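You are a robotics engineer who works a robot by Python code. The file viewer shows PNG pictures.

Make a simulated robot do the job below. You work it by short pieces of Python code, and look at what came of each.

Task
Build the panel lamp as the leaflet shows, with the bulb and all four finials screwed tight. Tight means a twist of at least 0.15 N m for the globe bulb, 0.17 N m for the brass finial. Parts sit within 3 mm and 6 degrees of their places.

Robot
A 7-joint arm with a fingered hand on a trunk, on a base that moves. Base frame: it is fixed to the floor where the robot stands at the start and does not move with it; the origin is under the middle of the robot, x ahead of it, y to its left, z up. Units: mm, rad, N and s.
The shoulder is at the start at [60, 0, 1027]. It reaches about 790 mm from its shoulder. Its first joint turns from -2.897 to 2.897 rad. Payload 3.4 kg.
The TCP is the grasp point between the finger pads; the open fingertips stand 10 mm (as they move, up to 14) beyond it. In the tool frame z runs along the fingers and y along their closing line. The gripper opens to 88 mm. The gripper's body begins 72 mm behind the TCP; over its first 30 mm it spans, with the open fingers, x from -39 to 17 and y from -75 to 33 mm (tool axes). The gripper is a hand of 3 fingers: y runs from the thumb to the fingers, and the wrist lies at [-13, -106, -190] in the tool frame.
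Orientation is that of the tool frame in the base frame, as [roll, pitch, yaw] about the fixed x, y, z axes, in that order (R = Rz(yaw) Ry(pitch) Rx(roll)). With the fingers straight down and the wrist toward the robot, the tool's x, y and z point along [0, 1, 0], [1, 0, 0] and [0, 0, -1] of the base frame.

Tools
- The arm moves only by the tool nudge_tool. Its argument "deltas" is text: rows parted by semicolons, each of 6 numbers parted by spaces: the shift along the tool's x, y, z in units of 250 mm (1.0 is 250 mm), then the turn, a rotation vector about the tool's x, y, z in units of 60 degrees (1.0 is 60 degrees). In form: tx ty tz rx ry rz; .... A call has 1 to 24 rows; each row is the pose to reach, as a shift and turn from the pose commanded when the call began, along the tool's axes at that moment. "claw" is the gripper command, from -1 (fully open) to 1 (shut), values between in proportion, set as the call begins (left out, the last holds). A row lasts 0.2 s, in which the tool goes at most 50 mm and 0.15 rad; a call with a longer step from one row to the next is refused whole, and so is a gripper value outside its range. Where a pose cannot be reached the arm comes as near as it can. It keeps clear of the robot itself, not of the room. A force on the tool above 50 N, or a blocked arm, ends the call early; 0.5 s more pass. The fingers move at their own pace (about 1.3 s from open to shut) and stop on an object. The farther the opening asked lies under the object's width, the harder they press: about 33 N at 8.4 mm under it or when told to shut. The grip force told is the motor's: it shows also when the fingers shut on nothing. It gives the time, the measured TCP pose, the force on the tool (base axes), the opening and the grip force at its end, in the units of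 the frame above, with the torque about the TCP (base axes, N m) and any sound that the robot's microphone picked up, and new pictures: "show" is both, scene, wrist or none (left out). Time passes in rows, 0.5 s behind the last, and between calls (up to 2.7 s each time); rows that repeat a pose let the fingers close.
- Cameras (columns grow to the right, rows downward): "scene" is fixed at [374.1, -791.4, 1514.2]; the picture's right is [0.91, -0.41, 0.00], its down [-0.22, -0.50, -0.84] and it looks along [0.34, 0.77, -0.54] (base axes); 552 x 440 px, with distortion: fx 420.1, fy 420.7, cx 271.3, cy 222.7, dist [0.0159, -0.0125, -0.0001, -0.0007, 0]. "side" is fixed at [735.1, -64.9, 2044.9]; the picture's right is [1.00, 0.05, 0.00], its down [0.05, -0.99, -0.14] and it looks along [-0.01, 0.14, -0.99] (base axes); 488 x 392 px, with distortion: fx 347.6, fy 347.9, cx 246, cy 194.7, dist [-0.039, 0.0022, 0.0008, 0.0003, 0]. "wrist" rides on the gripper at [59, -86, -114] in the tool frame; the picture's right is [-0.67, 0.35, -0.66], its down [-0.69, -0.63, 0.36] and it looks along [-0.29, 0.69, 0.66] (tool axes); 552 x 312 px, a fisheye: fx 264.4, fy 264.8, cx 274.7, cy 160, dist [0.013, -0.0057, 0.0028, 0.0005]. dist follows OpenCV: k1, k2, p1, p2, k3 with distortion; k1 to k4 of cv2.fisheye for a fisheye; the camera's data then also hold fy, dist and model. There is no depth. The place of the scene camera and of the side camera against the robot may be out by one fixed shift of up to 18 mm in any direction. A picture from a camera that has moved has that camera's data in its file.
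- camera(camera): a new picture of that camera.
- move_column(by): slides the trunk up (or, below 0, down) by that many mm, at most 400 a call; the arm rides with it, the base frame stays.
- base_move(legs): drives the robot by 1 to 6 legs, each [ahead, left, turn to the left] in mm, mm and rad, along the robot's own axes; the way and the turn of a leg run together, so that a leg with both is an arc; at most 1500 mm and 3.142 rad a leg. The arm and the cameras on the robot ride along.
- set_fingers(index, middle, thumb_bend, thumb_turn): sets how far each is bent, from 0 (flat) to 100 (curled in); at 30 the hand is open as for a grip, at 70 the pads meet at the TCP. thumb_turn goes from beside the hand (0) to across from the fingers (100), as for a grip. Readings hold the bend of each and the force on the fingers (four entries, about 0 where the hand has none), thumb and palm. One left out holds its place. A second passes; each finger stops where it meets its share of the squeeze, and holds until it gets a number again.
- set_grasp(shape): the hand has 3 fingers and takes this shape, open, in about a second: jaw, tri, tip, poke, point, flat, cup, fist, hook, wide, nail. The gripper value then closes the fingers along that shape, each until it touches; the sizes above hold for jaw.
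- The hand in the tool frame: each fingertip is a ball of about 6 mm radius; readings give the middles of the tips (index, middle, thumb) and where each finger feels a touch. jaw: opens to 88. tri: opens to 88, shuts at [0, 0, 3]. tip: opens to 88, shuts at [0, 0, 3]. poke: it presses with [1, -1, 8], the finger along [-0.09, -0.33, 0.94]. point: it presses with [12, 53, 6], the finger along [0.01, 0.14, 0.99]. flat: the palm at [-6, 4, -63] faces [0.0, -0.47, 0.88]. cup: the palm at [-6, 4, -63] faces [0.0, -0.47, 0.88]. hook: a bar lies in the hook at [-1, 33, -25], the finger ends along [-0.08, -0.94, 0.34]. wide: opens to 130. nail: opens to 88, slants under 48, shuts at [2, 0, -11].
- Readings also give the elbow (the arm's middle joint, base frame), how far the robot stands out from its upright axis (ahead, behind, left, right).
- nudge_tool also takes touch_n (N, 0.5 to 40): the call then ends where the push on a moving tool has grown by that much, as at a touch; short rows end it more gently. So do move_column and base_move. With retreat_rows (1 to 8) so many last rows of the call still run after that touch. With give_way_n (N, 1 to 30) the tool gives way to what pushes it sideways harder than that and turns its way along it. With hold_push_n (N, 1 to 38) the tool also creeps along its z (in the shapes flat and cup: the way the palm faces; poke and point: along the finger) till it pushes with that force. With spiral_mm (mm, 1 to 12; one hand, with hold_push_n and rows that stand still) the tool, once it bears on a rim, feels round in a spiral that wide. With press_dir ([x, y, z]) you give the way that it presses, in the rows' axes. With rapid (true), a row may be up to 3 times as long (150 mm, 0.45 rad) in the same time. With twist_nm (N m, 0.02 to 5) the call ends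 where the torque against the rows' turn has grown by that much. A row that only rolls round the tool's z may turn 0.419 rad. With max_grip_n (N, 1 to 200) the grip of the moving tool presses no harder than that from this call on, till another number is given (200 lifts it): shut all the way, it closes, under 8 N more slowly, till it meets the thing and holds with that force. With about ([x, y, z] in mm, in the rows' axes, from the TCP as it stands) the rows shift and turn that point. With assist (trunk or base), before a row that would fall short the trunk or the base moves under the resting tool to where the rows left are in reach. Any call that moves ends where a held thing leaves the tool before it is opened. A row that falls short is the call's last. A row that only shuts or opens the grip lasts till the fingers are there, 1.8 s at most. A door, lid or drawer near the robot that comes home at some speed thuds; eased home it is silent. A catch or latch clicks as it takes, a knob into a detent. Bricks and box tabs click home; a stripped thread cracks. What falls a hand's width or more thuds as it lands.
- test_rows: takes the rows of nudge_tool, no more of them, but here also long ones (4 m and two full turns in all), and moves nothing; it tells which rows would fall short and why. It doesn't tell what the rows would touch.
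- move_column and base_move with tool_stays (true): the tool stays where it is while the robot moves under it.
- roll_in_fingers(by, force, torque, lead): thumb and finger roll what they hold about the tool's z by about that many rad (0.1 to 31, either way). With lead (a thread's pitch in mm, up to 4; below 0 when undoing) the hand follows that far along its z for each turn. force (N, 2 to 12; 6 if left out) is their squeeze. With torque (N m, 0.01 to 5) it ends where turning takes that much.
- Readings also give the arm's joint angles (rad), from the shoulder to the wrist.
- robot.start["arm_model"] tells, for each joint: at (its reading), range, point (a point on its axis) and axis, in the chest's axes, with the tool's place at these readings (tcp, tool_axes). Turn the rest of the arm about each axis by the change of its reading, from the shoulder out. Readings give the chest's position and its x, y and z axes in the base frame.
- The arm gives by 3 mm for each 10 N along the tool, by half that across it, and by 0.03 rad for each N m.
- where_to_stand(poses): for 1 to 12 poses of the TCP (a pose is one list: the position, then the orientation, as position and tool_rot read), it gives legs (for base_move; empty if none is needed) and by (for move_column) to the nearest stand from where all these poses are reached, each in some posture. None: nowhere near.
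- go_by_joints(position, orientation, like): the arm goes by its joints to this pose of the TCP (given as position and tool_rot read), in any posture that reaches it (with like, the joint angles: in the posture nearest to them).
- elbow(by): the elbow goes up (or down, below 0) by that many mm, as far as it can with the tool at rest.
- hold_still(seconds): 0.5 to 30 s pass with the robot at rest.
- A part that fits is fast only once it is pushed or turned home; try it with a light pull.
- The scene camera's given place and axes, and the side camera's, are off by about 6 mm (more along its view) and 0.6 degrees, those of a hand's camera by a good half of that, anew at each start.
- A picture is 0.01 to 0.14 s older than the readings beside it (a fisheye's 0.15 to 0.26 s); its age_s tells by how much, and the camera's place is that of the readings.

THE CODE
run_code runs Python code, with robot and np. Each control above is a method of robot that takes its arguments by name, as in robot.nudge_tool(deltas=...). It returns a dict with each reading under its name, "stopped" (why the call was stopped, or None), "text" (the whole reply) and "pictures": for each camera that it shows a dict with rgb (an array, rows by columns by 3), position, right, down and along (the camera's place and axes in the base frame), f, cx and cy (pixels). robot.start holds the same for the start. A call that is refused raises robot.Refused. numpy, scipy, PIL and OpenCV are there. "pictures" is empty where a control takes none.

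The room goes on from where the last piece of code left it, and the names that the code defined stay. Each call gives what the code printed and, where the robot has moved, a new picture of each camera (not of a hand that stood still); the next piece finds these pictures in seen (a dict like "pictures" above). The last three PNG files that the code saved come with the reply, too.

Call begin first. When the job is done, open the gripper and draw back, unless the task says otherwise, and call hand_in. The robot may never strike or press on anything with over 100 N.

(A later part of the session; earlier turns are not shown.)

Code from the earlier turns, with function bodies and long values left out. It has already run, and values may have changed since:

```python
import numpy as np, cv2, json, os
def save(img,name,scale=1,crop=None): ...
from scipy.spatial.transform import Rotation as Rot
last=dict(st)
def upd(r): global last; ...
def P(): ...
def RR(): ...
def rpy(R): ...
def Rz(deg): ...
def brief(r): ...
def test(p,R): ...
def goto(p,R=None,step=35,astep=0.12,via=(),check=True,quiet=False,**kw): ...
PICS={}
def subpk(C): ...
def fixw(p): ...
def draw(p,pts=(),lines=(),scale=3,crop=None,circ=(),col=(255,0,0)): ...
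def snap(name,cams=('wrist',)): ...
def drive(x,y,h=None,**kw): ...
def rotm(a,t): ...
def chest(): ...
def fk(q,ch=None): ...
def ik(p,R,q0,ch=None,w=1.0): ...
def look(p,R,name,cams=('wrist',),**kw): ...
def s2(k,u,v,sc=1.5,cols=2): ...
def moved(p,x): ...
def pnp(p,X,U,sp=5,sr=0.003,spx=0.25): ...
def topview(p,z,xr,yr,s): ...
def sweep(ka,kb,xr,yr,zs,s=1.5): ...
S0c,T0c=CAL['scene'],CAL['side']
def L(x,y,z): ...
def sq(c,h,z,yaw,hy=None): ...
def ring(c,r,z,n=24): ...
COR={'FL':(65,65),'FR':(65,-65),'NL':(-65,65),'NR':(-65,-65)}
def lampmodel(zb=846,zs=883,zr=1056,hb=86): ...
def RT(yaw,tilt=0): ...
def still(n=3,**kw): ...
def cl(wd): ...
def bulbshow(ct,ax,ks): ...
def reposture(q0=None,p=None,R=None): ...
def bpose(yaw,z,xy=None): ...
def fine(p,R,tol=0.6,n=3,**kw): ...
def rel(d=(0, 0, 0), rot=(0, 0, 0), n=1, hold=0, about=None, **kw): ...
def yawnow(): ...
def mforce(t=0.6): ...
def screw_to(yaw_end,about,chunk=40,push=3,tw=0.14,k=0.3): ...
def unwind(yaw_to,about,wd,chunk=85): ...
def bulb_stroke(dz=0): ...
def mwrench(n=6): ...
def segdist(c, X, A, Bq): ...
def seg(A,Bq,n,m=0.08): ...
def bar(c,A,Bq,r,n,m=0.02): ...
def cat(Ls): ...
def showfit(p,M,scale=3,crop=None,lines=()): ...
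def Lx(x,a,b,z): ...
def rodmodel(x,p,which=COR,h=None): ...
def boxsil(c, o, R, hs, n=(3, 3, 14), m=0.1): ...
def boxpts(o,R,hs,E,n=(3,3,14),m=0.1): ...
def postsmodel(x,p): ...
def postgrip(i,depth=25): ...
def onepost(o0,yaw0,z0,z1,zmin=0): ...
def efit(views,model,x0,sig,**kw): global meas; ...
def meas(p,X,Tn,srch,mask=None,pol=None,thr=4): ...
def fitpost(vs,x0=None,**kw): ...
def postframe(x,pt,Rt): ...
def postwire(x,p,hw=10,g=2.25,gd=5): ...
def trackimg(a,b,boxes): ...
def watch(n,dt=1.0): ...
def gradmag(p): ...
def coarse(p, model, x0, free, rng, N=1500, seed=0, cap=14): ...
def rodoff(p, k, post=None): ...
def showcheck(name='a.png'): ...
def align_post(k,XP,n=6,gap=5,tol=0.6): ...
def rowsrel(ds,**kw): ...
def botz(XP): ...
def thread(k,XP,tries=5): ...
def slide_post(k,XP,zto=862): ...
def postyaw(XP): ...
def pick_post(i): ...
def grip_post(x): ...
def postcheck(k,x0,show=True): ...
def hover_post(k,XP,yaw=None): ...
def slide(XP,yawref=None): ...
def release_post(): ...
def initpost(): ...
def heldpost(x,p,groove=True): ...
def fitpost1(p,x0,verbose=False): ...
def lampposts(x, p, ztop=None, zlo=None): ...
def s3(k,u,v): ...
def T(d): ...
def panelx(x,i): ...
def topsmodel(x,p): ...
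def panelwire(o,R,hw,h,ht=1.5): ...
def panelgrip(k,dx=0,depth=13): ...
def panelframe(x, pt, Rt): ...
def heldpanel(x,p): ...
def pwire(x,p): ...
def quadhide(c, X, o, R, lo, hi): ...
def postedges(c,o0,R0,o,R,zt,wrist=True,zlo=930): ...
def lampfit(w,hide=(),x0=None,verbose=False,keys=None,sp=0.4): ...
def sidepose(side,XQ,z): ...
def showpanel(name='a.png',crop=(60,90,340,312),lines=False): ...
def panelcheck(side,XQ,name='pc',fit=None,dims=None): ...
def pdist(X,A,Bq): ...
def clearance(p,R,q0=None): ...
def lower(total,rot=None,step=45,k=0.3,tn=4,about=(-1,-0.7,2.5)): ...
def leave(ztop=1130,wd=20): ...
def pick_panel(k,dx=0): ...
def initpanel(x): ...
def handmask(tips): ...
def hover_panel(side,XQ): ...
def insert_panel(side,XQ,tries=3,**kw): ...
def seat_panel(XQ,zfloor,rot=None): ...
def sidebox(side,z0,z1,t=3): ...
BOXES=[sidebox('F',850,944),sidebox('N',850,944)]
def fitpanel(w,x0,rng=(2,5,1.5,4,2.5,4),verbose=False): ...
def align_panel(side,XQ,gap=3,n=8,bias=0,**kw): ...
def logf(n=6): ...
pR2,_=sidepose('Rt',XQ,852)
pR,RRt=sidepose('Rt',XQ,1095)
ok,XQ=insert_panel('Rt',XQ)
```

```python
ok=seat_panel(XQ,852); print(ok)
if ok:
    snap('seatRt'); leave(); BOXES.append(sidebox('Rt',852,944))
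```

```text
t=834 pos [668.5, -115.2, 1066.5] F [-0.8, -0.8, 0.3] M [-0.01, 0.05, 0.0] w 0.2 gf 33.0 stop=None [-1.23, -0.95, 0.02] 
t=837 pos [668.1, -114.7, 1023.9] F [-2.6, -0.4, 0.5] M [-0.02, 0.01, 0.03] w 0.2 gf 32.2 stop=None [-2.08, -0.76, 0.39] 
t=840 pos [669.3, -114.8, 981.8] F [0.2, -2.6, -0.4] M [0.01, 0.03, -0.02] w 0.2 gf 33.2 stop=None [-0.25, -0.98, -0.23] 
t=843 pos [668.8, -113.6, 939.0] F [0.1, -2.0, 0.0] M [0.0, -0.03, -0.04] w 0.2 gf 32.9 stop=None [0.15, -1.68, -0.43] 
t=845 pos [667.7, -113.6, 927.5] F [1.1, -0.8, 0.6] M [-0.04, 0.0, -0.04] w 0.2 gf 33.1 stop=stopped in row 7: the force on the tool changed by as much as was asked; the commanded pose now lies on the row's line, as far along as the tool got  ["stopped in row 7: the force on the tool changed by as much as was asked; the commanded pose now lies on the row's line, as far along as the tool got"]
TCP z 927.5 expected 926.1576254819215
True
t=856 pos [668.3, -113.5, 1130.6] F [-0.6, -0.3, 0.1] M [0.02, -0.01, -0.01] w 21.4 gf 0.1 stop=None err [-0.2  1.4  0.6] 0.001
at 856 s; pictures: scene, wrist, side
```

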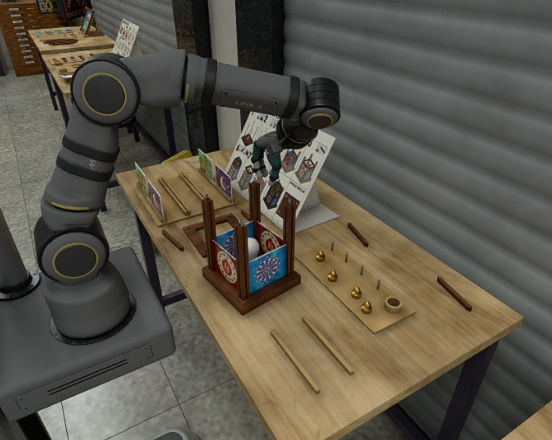

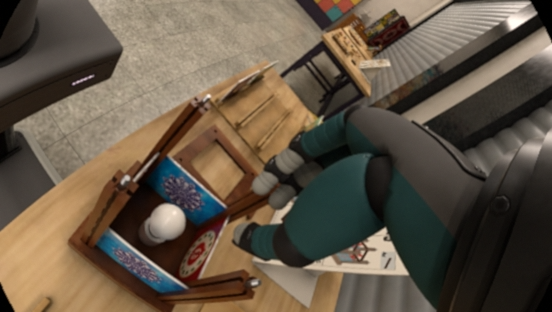

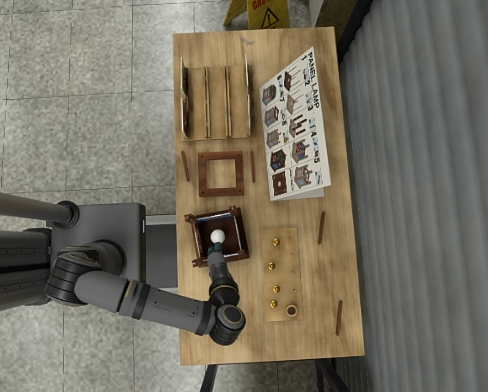

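```python
goto([690,-150,1160],RT(0),step=30)
reposture()
w1=look([790,-130,1080],RT(-25),'ra1',claw=cl(30))
print(clearance(P(),RR()))
save(topview(T0c,826,(780,1160),(-380,200),2),'a.png')
save(topview(w1,826,(780,1160),(-380,200),2),'b.png')
```

```text
t=859 pos [689.6, -150.5, 1160.2] F [0.3, -0.2, -0.6] M [0.01, 0.01, 0.0] w 21.4 gf 0.0 stop=None err [-0.4 -0.5  0.2] 0.012
q [ 0.13 -0.25  0.    1.99  0.04  0.74 -0.05] e 0.00 path min [ 689.6 -150.5 1160.2] max [ 691.82 -150.03 1160.23]
t=860 pos [688.2, -151.8, 1160.1] F [-0.2, 0.4, -0.1] M [0.02, 0.02, -0.02] w 21.4 gf 0.1 stop=None [0.143, -0.243, 0.014, 1.983, 0.038, 0.749, -0.054]
t=861 pos [790.8, -128.4, 1079.9] F [-1.1, 0.4, 0.5] M [0.0, -0.01, -0.01] w 29.8 gf 0.1 stop=None err [ 0.8  1.6 -0.1] 0.008
ra1 [0.105, 0.236, 0.183, 1.719, -0.607, 0.719, 0.967]
({'fore': 165, 'wrist': 156, 'flange': 104, 'cam': 130, 'stalk': 144, 'palm': 94}, np.float64(0.0), array([ 0.11,  0.22,  0.18,  1.73, -0.61,  0.71,  0.97]))
at 862 s; pictures: scene, wrist, side, a.png, b.png
```

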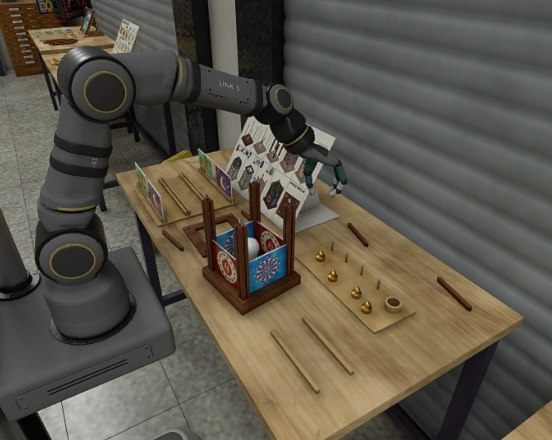

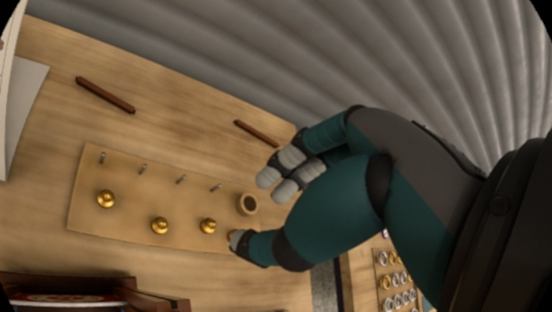

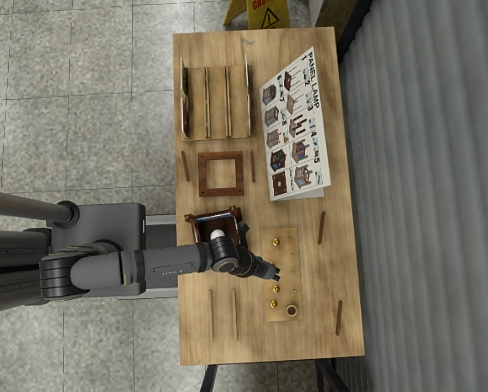

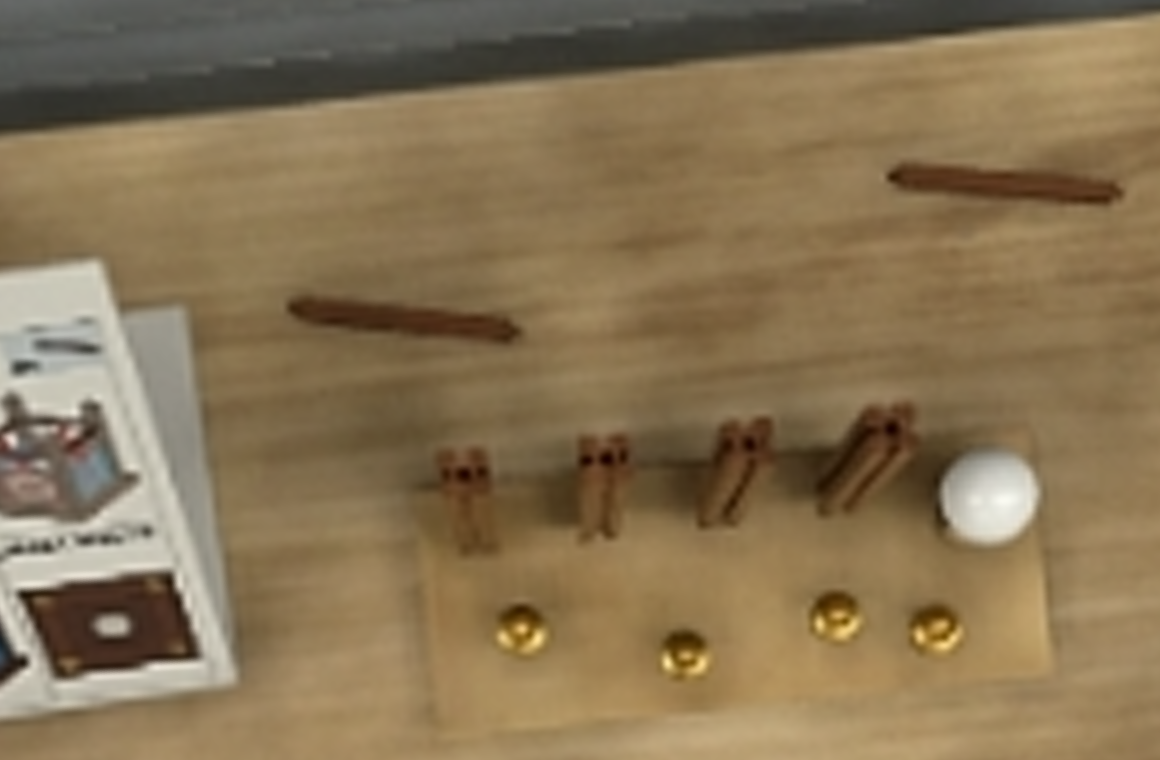

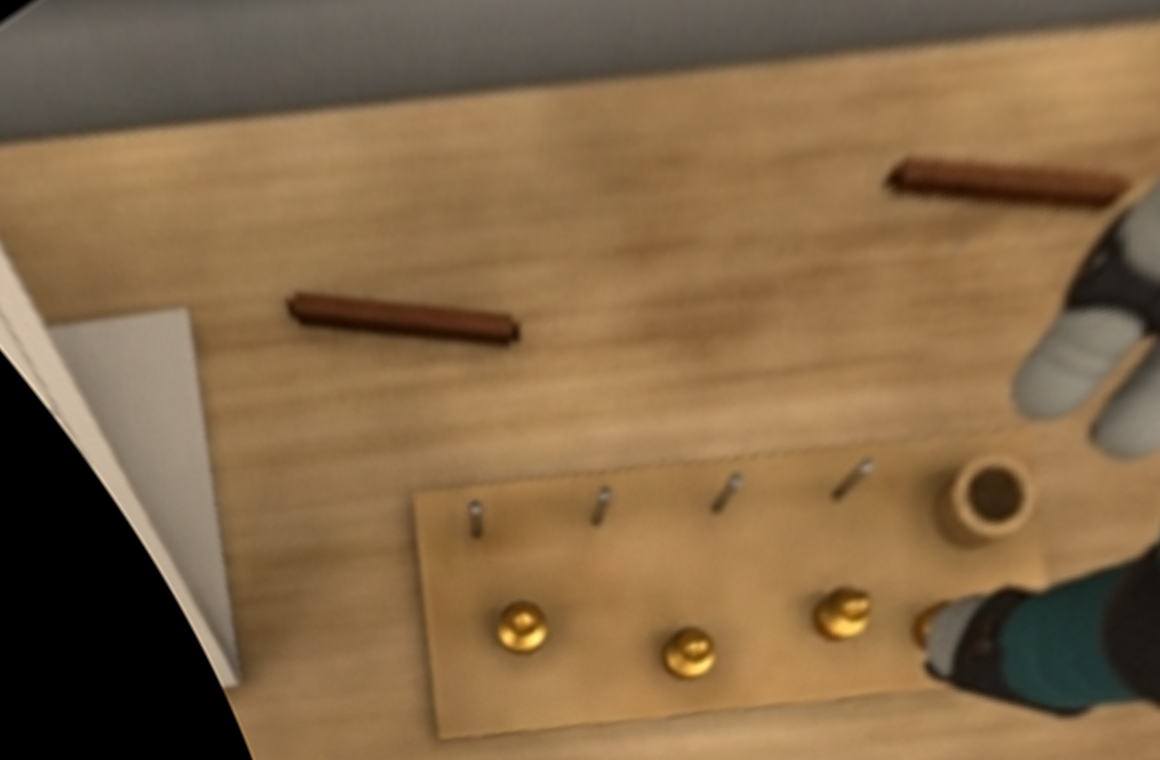

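```python
def obstacles():
    O={}
    O['posts']=(np.concatenate([np.linspace(L(a,b,860),L(a,b,1040),20) for a,b in COR.values()]),13)
    O['rods']=(np.concatenate([np.linspace(L(a,b,1040),L(a,b,ZTOPOBS),5) for a,b in COR.values()]),RTOPOBS)
    A,B_,C_,D=np.array([911,520,1093.]),np.array([970,110,1090.]),np.array([820,82,821.]),np.array([762,495,821.])
    u,v=np.meshgrid(np.linspace(0,1,42),np.linspace(0,1,32)); u=u.reshape(-1,1); v=v.reshape(-1,1)
    O['leaf']=((A*(1-u)+B_*u)*(1-v)+(D*(1-u)+C_*u)*v,2)
    return O
ZTOPOBS,RTOPOBS=1060,3
def chest_at(x,y,h=None,z=None):
    t,R=chest(); x0,y0,h0=last['robot x, y, heading']; h=h0 if h is None else h; Q=Rz(np.degrees(h-h0))
    t2=np.r_[x,y,0]+Q@(t-[x0,y0,0]); 
    if z is not None: t2[2]=z
    return t2,Q@R
def clear2(p,R,q0=None,ch=None):
    q,e=ik(np.array(p,float),R,np.array(last['joint angles']) if q0 is None else np.array(q0,float),ch=ch); _,_,J,ax=fk(q,ch); T_=lambda v:np.array(p)+R@np.array(v,float)
    parts={'upper':(J[1],J[3],60),'fore':(J[3],J[5],48),'wrist':(J[5]-ax[5]*25,J[5]+ax[5]*25,45),'flange':(T_([-13,-60,-129]),J[5],42),'cam':(T_([58,-86,-116]),T_([63,-98,-128]),17),'stalk':(T_([60,-92,-122]),T_([25,-85,-160]),10),'palm':(T_([-10,-50,-105]),T_([-5,15,-75]),24)}
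    out={}
    for n_,(A,Bq,r) in parts.items():
        b=min((pdist(X,A,Bq).min()-r-rr,k) for k,(X,rr) in obstacles().items())
        if b[0]<70: out[n_]='%d %s'%b
    return out,round(float(e),1),q,'elbow',J[3].round()
print(chest(), fk(np.array(last['joint angles']))[2])
q0=[0,0.6,0,1.2,0,0.9,0]
for b in[(300,-170),(340,-150),(360,-150)]:
    for p,yw in[((1001,-2.5,826),-6.7),((1068,-303,826),-4)]:
        print(b,p,clear2(p,RT(yw),q0,chest_at(*b)))
for b in[(330,0),(300,60),(300,150)]:
    print(b,clear2((1001,-2.5,826),RT(-6.7),q0,chest_at(*b)))
```

```text
(array([ 241.2, -160.9, 1107.3]), array([[ 1. , -0.1, -0. ],
       [ 0.1,  1. ,  0. ],
       [ 0. , -0. ,  1. ]])) [[ 301.79 -155.41  954.11]
 [ 301.83 -155.34 1107.61]
 [ 320.19 -155.5  1183.53]
 [ 395.65 -149.71 1352.88]
 [ 499.11 -131.57 1347.71]
 [ 691.8   -94.88 1269.23]
 [ 730.23 -112.58 1213.39]]
(300, -170) (1001, -2.5, 826) ({'upper': '7 rods', 'fore': '1 posts', 'wrist': '40 leaf', 'flange': '60 leaf', 'cam': '10 leaf', 'stalk': '24 leaf'}, 0.0, array([-0.28,  1.43, -0.26,  0.57, -0.1 ,  0.57,  0.6 ]), 'elbow', array([ 606.,  -79., 1110.]))
(300, -170) (1068, -303, 826) ({'upper': '18 posts', 'fore': '34 posts'}, 38.6, array([ 0.34,  1.61,  0.12,  0.24,  0.01,  0.53, -0.22]), 'elbow', array([ 611., -225., 1062.]))
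(340, -150) (1001, -2.5, 826) ({'upper': '52 rods', 'fore': '29 rods', 'wrist': '39 leaf', 'flange': '60 leaf', 'cam': '10 leaf', 'stalk': '24 leaf'}, 0.0, array([-0.39,  1.19, -0.37,  1.09,  0.04,  0.32,  0.53]), 'elbow', array([ 628.,  -39., 1176.]))
(340, -150) (1068, -303, 826) ({'upper': '5 posts', 'fore': '39 posts'}, 12.7, array([ 0.39,  1.6 ,  0.12,  0.24,  0.07,  0.63, -0.3 ]), 'elbow', array([ 648., -218., 1065.]))
(360, -150) (1001, -2.5, 826) ({'upper': '58 rods', 'fore': '35 rods', 'wrist': '38 leaf', 'flange': '60 leaf', 'cam': '10 leaf', 'stalk': '24 leaf'}, 0.0, array([-0.45,  1.12, -0.41,  1.24,  0.09,  0.25,  0.51]), 'elbow', array([ 638.,  -29., 1192.]))
(360, -150) (1068, -303, 826) ({'upper': '14 rods', 'fore': '63 posts'}, 0.1, array([ 0.41,  1.5 ,  0.11,  0.42,  0.09,  0.59, -0.33]), 'elbow', array([ 670., -225., 1091.]))
(330, 0) ({'upper': '42 rods', 'fore': '26 rods', 'wrist': '36 leaf', 'flange': '60 leaf', 'cam': '10 leaf', 'stalk': '24 leaf'}, 0.0, array([ 0.03,  1.11, -0.12,  1.18,  0.05,  0.22,  0.12]), 'elbow', array([ 637.,   14., 1193.]))
(300, 60) ({'upper': '32 rods', 'fore': '-2 rods', 'wrist': '36 leaf', 'flange': '60 leaf', 'cam': '10 leaf', 'stalk': '24 leaf'}, 0.0, array([ 0.21,  1.26, -0.01,  0.87,  0.03,  0.36, -0.02]), 'elbow', array([ 616.,   32., 1154.]))
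(300, 150) ({'upper': '43 rods', 'fore': '-16 rods', 'wrist': '37 leaf', 'flange': '60 leaf', 'cam': '10 leaf', 'stalk': '24 leaf'}, 0.0, array([ 0.41,  1.39,  0.09,  0.63,  0.07,  0.49, -0.26]), 'elbow', array([ 610.,   74., 1119.]))
at 862 s; pictures: none, as the robot has not moved
```

```python
goto([790,-130,1110],RT(-7))
drive(345,-140,touch_n=8); upd(robot.hold_still(seconds=0.5))
print(clear2((1000,-40,900),RT(-6.7),q0), clear2((1000,-14,826),RT(-6.7),q0))
w2=look([990,-50,900],RT(-6.7),'ra2',via=[(np.array([980,-70,1000.]),RT(-6.7))],step=25,touch_n=4)
print(clear2(P(),RR()))
save(topview(w2,828,(960,1040),(-80,80),8),'a.png')
sc=snap('ra2',('scene',))
save(draw(sc,lines=[[(911,520,1093),(970,110,1090),(820,82,821),(762,495,821)]],scale=3,crop=(150,60,450,320)),'b.png')
```

```text
t=863 pos [790.4, -130.3, 1111.3] F [-0.7, 0.4, 0.5] M [0.0, -0.03, -0.01] w 29.8 gf 0.2 stop=None err [ 0.4 -0.3  1.3] 0.007
base [342.9, -146.2, 0.1] t=866 pos [893.9, -111.7, 1111.4] F [0.7, 0.2, 0.5] M [0.01, 0.01, 0.03] w 29.8 gf 0.0 stop=None
({'fore': '66 rods', 'cam': '52 leaf', 'stalk': '61 leaf'}, 0.0, array([-0.29,  0.93, -0.29,  1.28,  0.  ,  0.35,  0.4 ]), 'elbow', array([ 619.,  -61., 1238.])) ({'upper': '56 rods', 'fore': '36 rods', 'wrist': '49 leaf', 'cam': '20 leaf', 'stalk': '33 leaf'}, 0.0, array([-0.36,  1.14, -0.36,  1.18,  0.07,  0.26,  0.46]), 'elbow', array([ 633.,  -37., 1187.]))
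t=877 pos [990.1, -50.0, 899.1] F [-0.3, -1.2, -0.3] M [0.0, 0.0, -0.01] w 29.8 gf 0.0 stop=None err [ 0.1  0.  -0.9] 0.004
ra2 [-0.068, 0.862, 0.017, 1.361, -0.569, 0.344, 0.773]
({'fore': '59 rods', 'cam': '65 leaf'}, 0.0, array([-0.07,  0.86,  0.01,  1.36, -0.57,  0.34,  0.78]), 'elbow', array([ 621., -100., 1251.]))
at 877 s; pictures: scene, wrist, side, a.png, b.png
```

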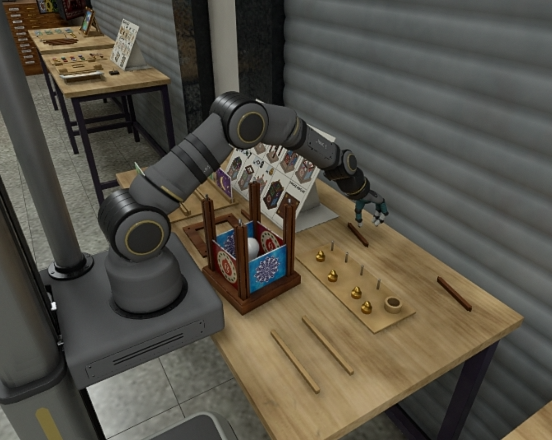

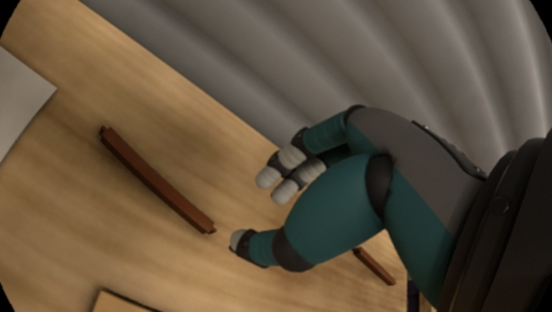

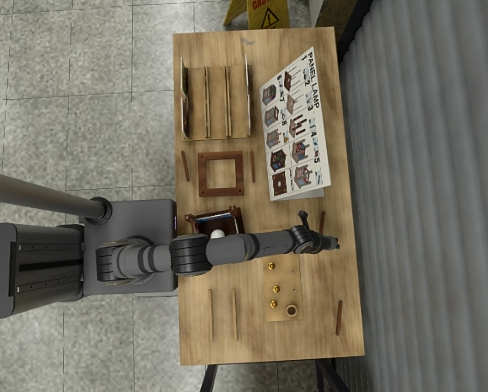

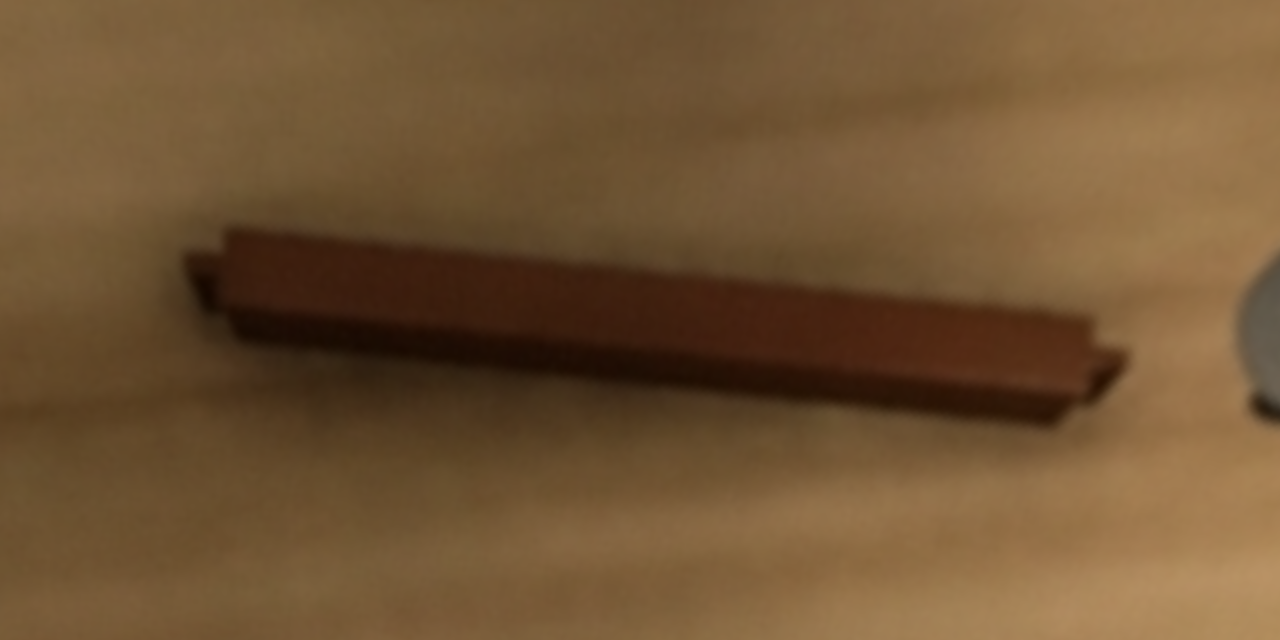

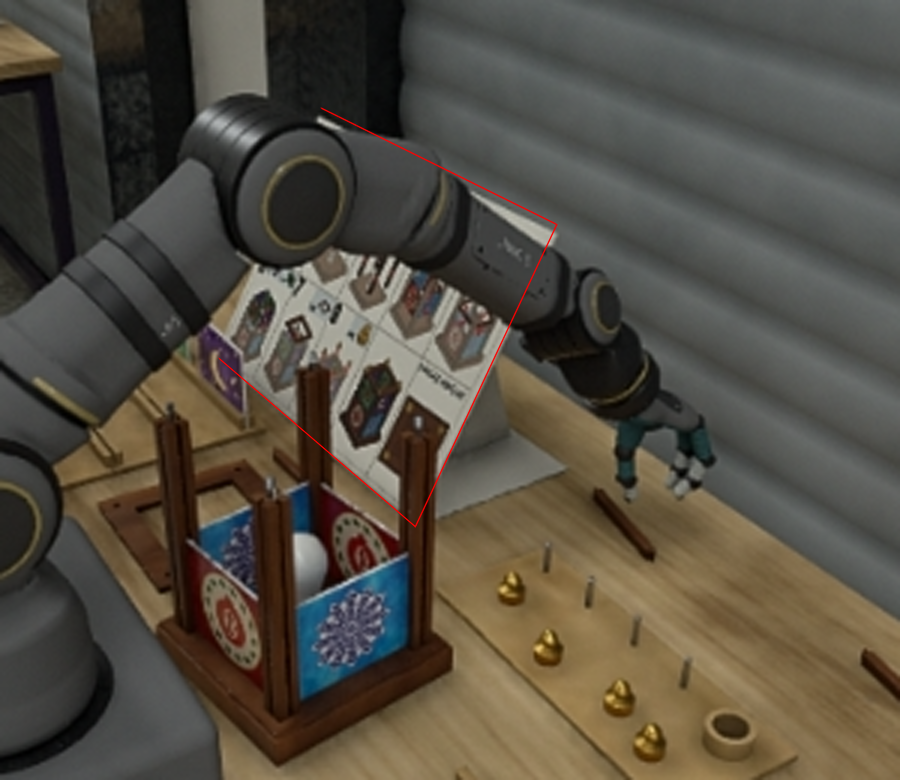

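```python
w3=look([1020,-35,865],RT(-6.7),'ra3',step=15,touch_n=4)
def railedges(c,c0,o,R,dims,full=True,nl=24):
    # o: bottom middle, R: x along, y across, z down; c0: camera in the rail's axes (fixes which edges show)
    hl,hw,h,tl,tt=dims; f=lambda *a:o+R@np.array(a,float); s=1 if c0[1]>0 else -1
    Ls=[seg(f(-hl,-s*hw,-h),f(hl,-s*hw,-h),nl,0.02),seg(f(-hl,s*hw,-h),f(hl,s*hw,-h),nl,0.02)]
    if abs(c0[1])>hw+10: Ls.append(seg(f(-hl,s*hw,0),f(hl,s*hw,0),nl,0.02))
    for e in(-1,1):
        Ls.append(seg(f(e*hl,-s*hw,-h),f(e*hl,-s*(tt+0.3),-h),2,0.3))
        Ls.append(seg(f(e*(hl+0.5),-s*tt,-h),f(e*tl,-s*tt,-h),2,0.3))
        Ls.append(seg(f(e*tl,-tt,-h),f(e*tl,tt,-h),2,0.3))
        Ls.append(seg(f(e*tl,s*tt,-h),f(e*tl,s*tt,0),4,0.15))
        Ls.append(seg(f(e*hl,s*hw,-h*0.5),f(e*hl,s*hw,0),2,0.25))
    return cat(Ls)
RD=np.array([54.3,5,10,58.5,1.6])
def railtab(x,p):
    d=x[4:9] if len(x)>4 else RD; o=np.array([x[0],x[1],x[2]]); R=RT(x[3])
    return railedges(p['position'],R.T@(p['position']-o),o,R,d)
x,cs,Ms=efit([w2,w3,w1],railtab,np.r_[1000,-2.5,820,-6,RD],[4,4,1.5,3,2,2,3,2,1],srchs=(3,2,1.2,1),camsig=(0.7,0.25))
def railwire(o,R,d=None):
    hl,hw,h,tl,tt=RD if d is None else d
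    pr=[(hl,hw),(hl,tt),(tl,tt),(tl,-tt),(hl,-tt),(hl,-hw),(-hl,-hw),(-hl,-tt),(-tl,-tt),(-tl,tt),(-hl,tt),(-hl,hw),(hl,hw)]
    return [[o+R@np.array([a,b,z]) for a,b in pr] for z in(0,-h)]
save(showfit(cs[1],Ms[1],6,(90,110,290,290),lines=railwire(x[:3],RT(x[3]),x[4:])),'a.png')
save(showfit(cs[0],Ms[0],6,(70,100,250,260)),'b.png')
```

```text
t=880 pos [1021.1, -36.0, 865.4] F [0.5, 0.2, 1.0] M [-0.02, 0.06, 0.01] w 29.8 gf 0.1 stop=None err [ 1.1 -1.   0.4] 0.004
ra3 [-0.087, 1.07, 0.026, 1.105, -0.559, 0.394, 0.761]
fit [1000.87   -0.93  820.56   -6.87   53.82    4.93   10.28   58.45    1.28] +- [2.28 3.09 1.39 2.15 0.38 0.06 0.27 0.38 0.1 ] n 278 med 0.05 px
at 880 s; pictures: scene, wrist, side, a.png, b.png
```

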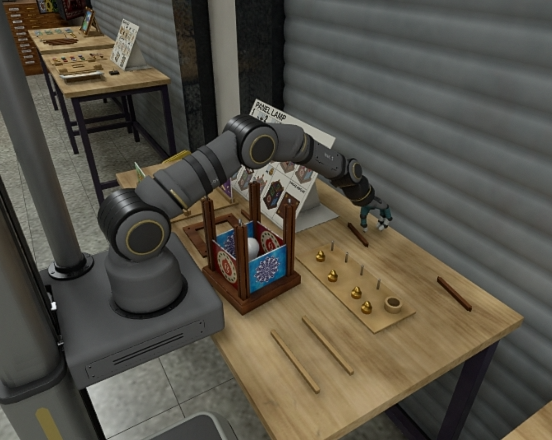

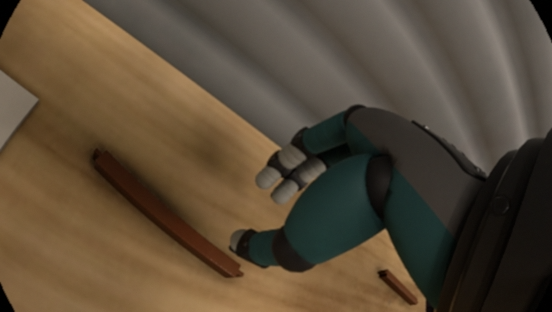

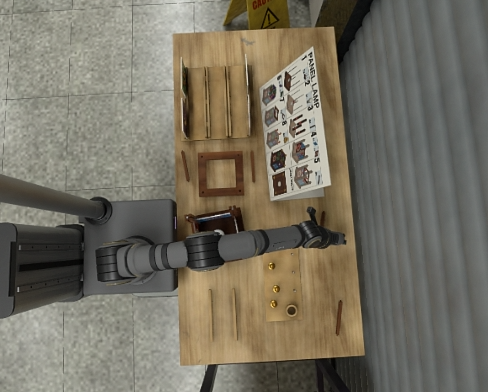

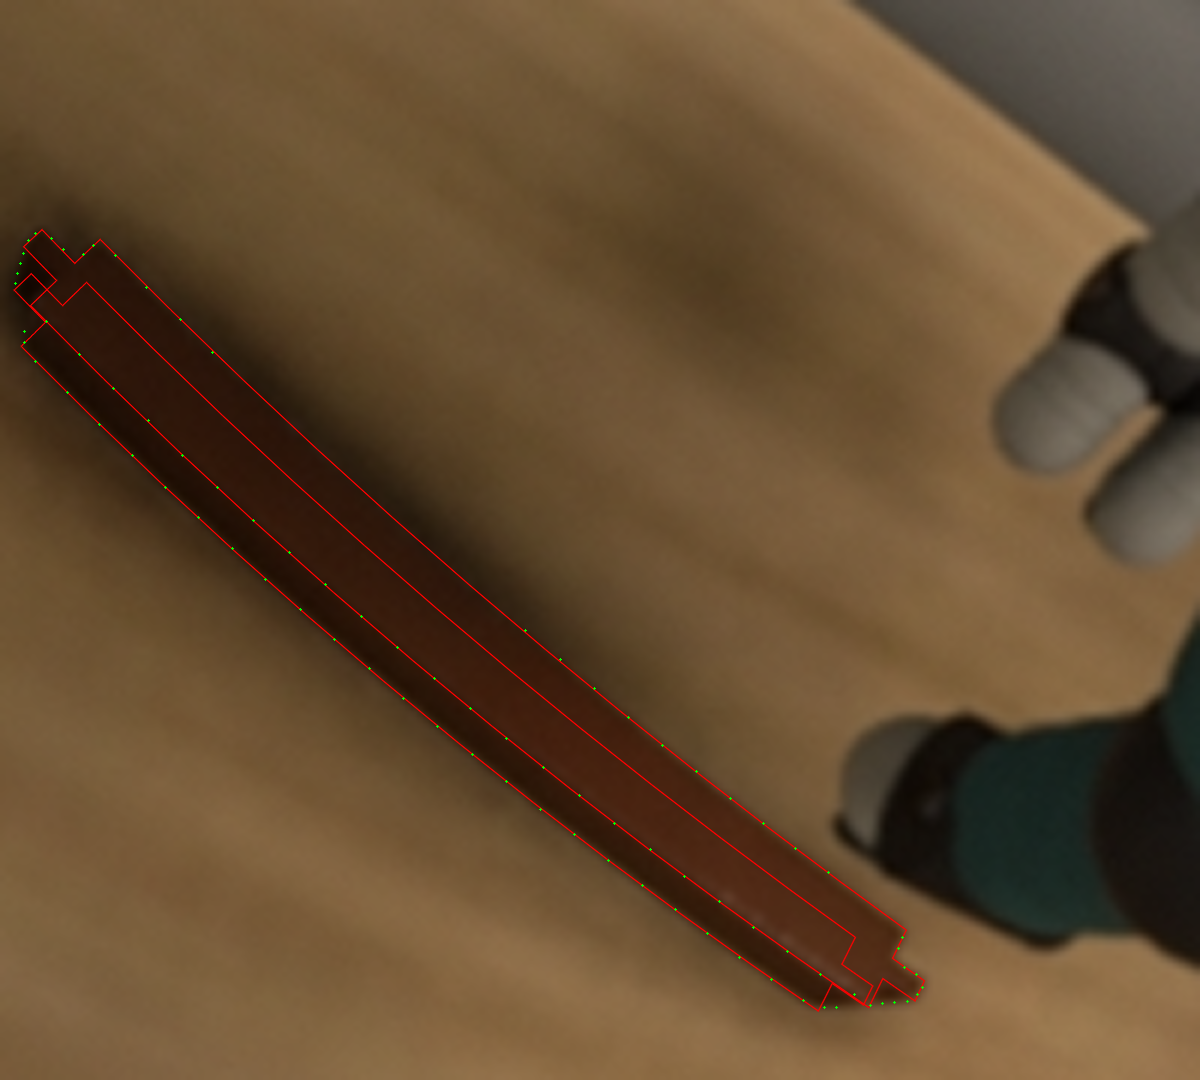

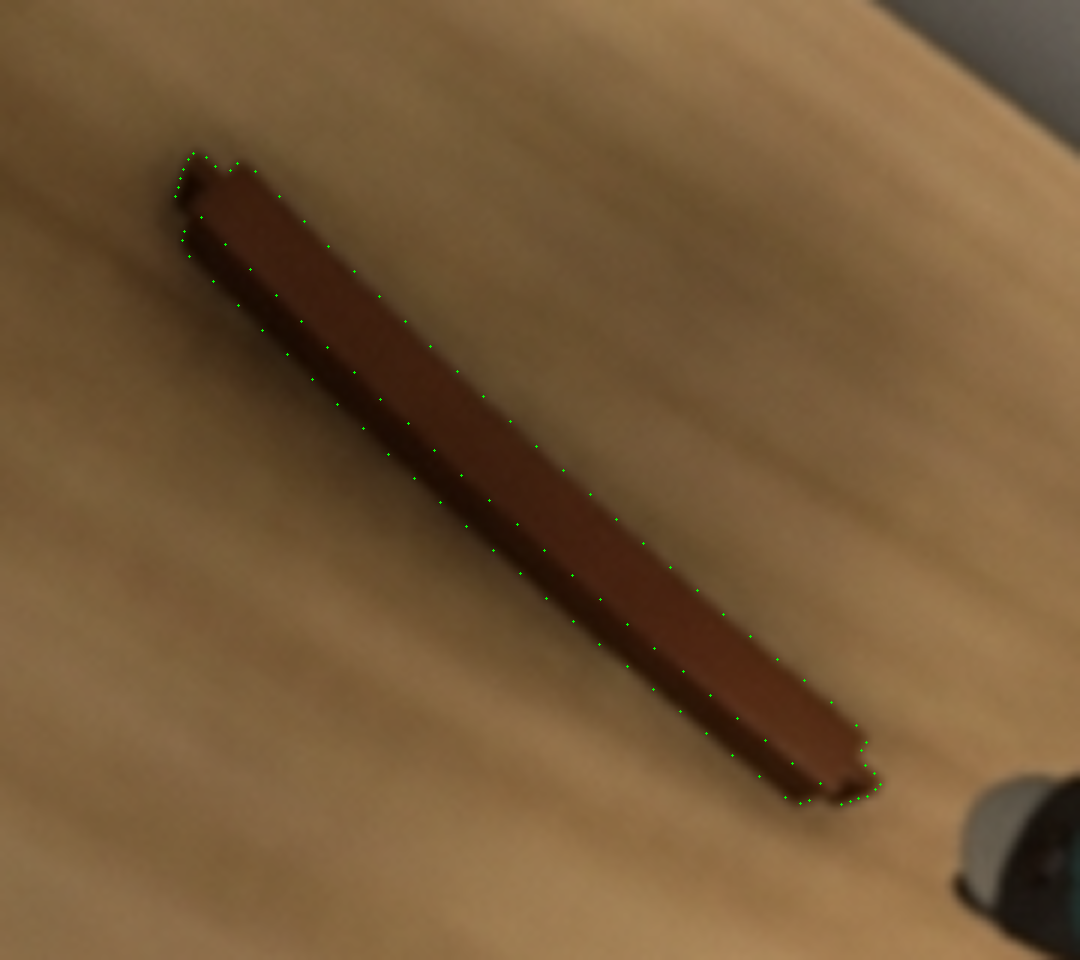

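```python
RD=np.array([54,5,10,58.5,1.4]); RDIM=(58.5,10,5)
RAIL={'A':np.array([1000.9,-1,-6.8])}
def heldrail(x,p):
    o,R=panelframe(x,p['tcp'],p['R'])
    return railedges(p['position'],np.array([59.,-86,-114]),o,R,RD,nl=30)
def fitrail(w,x0,rng=(2,2,2,5,2,3),verbose=False):
    best=None
    for sd,rg in ((0,(1,1,1,2,1,1)),(1,rng),(2,rng)):
        x=coarse(w,heldrail,x0,range(6),rg,N=2000,seed=sd)
        if sd: x=coarse(w,heldrail,x,range(6),(1,1,1,2,1,1),N=1000,seed=sd)
        x,cs,Ms=efit([w],heldrail,x,[3,3,3,4,3,3],srchs=(1.5,1),verbose=verbose)
        n=Ms[0][2].sum()
        if best is None or n>best[0]+3: best=(n,x,Ms[0])
    fitrail.n=best[0]
    return best[1],best[2]
def seerail(x0=None,v=None,name='a.png',rng=(3,3,3,3,2,2)):
    upd(robot.hold_still(seconds=0.5)); w=snap('rr')
    if x0 is None: x0=np.r_[w['R'].T@(np.r_[v[:2],820]-w['tcp']),np.degrees(Rot.from_matrix(w['R'].T@RT(v[2])).as_rotvec())]
    x,M=fitrail(w,x0,rng); print('rail in tool',x,'start',x0,'n',fitrail.n)
    save(showfit(w,M,5,(130,110,370,312),lines=railwire(*panelframe(x,w['tcp'],w['R']))),name); return x
v=RAIL['A']; Rg=RT(v[2]); pg=np.r_[v[:2],830]-Rg@[7,-0.5,0]
print(clear2(pg,Rg))
goto(pg+[0,0,22],Rg,claw=cl(26),step=10,touch_n=3)
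x=seerail(v=v); print(last['fingertips'])
```

```text
({'upper': '57 rods', 'fore': '36 rods', 'wrist': '51 leaf', 'flange': '65 leaf', 'cam': '14 leaf', 'stalk': '27 leaf'}, 0.0, array([-0.21,  1.11, -0.09,  1.17, -0.57,  0.32,  0.91]), 'elbow', array([ 641.,  -65., 1194.]))
t=882 pos [1000.3, -6.5, 851.6] F [1.5, -0.6, 0.2] M [-0.02, -0.01, 0.0] w 24.5 gf 0.1 stop=None err [-0.3  1.5 -0.4] 0.005
rail in tool [ 5.19 -1.84 31.33  1.85 -0.35 -0.81] start [ 6.55 -0.48 31.86  0.19  0.08 -0.22] n 63
[[4.2, 18.8, 3.1], [-9.3, 18.9, 4.0], [0.2, -20.1, 1.6]]
at 883 s; pictures: scene, wrist, side, a.png
```

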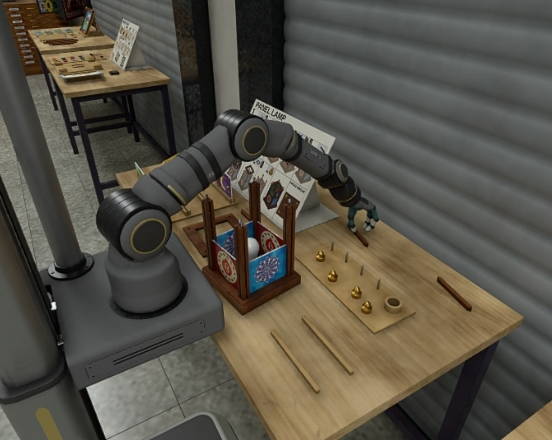

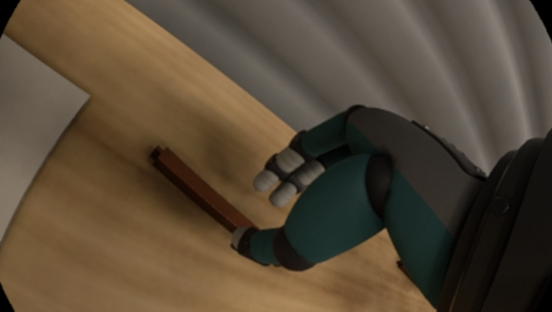

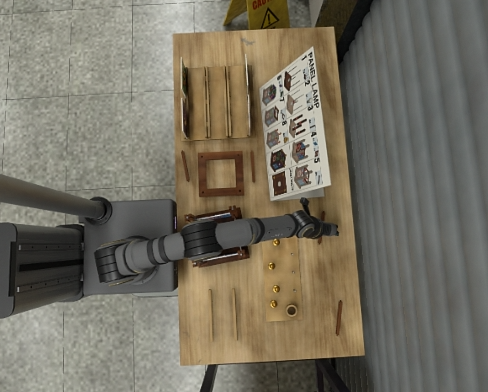

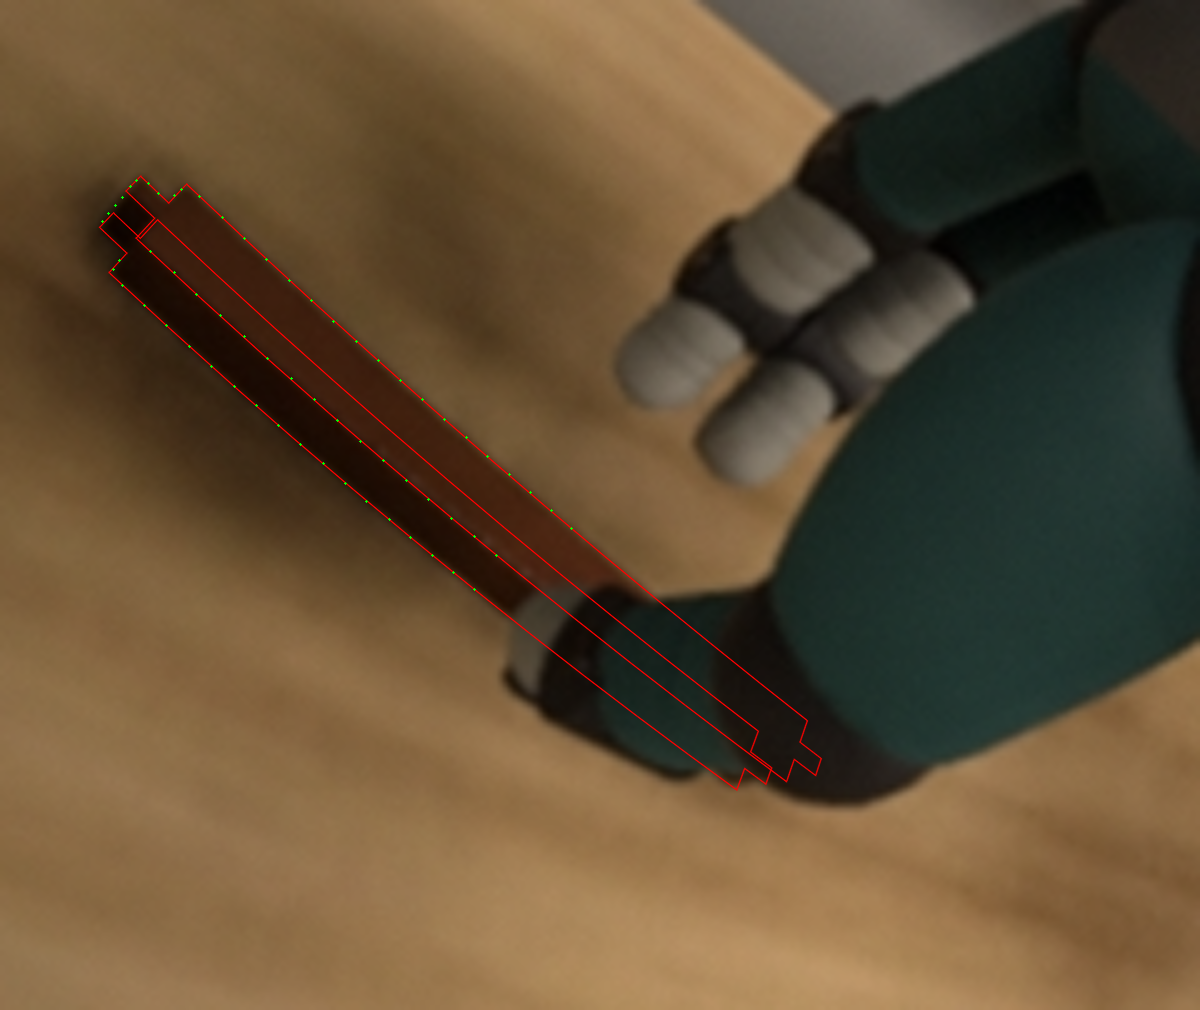

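```python
still(3,claw=cl(19))
r=rel([0,0,-16],n=4,touch_n=2)
if not r['stopped']: r=rel([0,0,-9],n=6,touch_n=1.5)
print(r['finger forces'],r['fingertips'],r['touch'])
rel([0,0,1.0],hold=2); print(last['finger forces'])
r=still(8,claw=1,max_grip_n=12); print(brief(r),r['finger forces'],r['fingertips'],r['mean force'])
if r['stopped']: r=still(6,claw=1,max_grip_n=12); print(brief(r),r['finger forces'],r['fingertips'],r['mean force'])
XQ=seerail(x0=np.array([6,-0.5,9.5,0,0,0.]))
```

```text
t=885 pos [999.6, -6.6, 836.8] F [0.3, 0.6, -0.4] M [0.02, 0.03, 0.0] w 18.3 gf 0.1 stop=None  
t=887 pos [999.4, -6.6, 829.6] F [0.2, 0.1, 1.4] M [0.06, 0.02, 0.02] w 18.9 gf 0.0 stop=stopped in row 6: the force on the tool changed by as much as was asked; the commanded pose now lies on the row's line, as far along as the tool got  ["stopped in row 6: the force on the tool changed by as much as was asked; the commanded pose now lies on the row's line, as far along as the tool got"]
[0.0, 0.0, 0.0, 0.0, 1.4, 0.0] [[4.5, 14.4, 3.8], [-8.6, 14.7, 3.0], [0.0, -15.4, 3.3]] [None, None, [3.2, -18.5, 10.1]]
t=888 pos [999.3, -7.9, 831.2] F [0.6, 0.1, -0.2] M [-0.02, -0.07, -0.02] w 18.9 gf 0.0 stop=None [0.16, 0.35, -0.02] 
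[0.0, 0.0, 0.0, 0.1, 0.0, 0.1]
t=890 pos [999.3, -7.8, 831.3] F [-0.3, 0.1, -0.3] M [-0.02, 0.01, 0.02] w 5.2 gf 12.1 stop=None [6.8, 4.7, 0.0, 0.0, 11.7, 0.0] [[5.7, 9.7, 3.1], [-8.7, 9.1, 3.6], [0.7, -9.6, 2.5]] [-0.04, -0.03, 0.18]
rail in tool [ 4.99 -1.21  8.49  4.48 -0.43  2.58] start [ 6.  -0.5  9.5  0.   0.   0. ] n 48
at 890 s; pictures: scene, wrist, side, a.png
```

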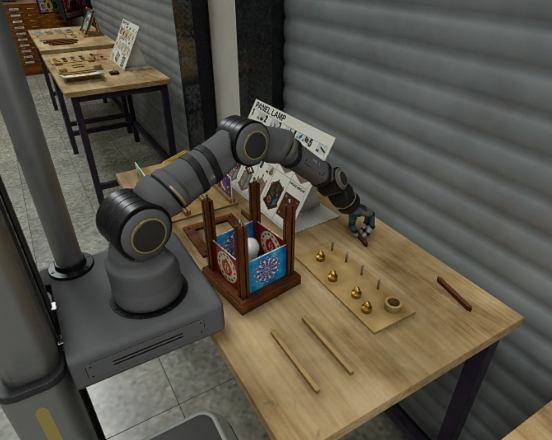

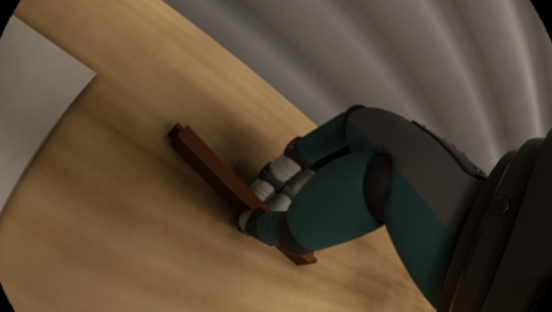

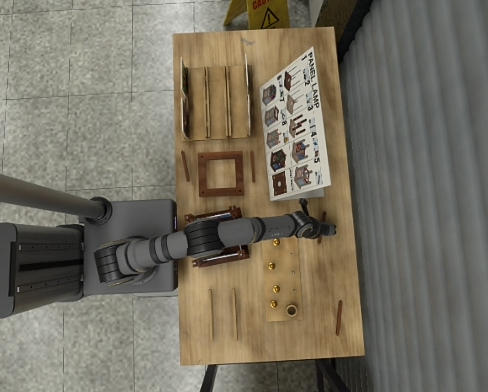

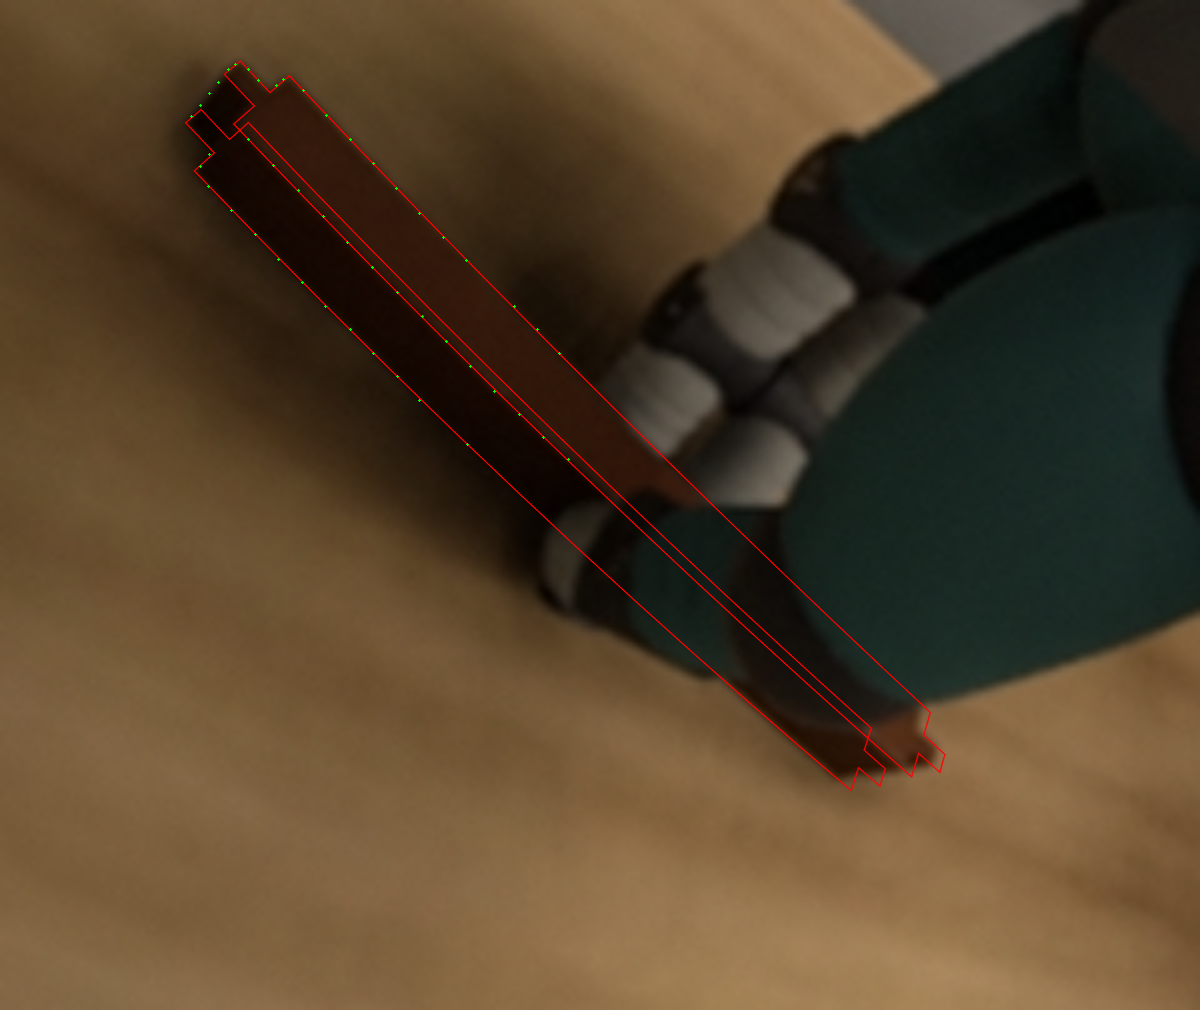

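```python
w=PICS['rr_wrist']
img=w['rgb'].copy(); m=handmask(w['tips']); 
im=cv2.resize(img[90:312,200:420],None,fx=5,fy=5,interpolation=cv2.INTER_CUBIC); mm=cv2.resize(m[90:312,200:420],None,fx=5,fy=5,interpolation=cv2.INTER_NEAREST)
cn,_=cv2.findContours((mm>0).astype(np.uint8),cv2.RETR_LIST,cv2.CHAIN_APPROX_NONE); cv2.drawContours(im,cn,-1,(255,255,0),1); save(im,'a.png')
```

```text
at 890 s; pictures: a.png
```

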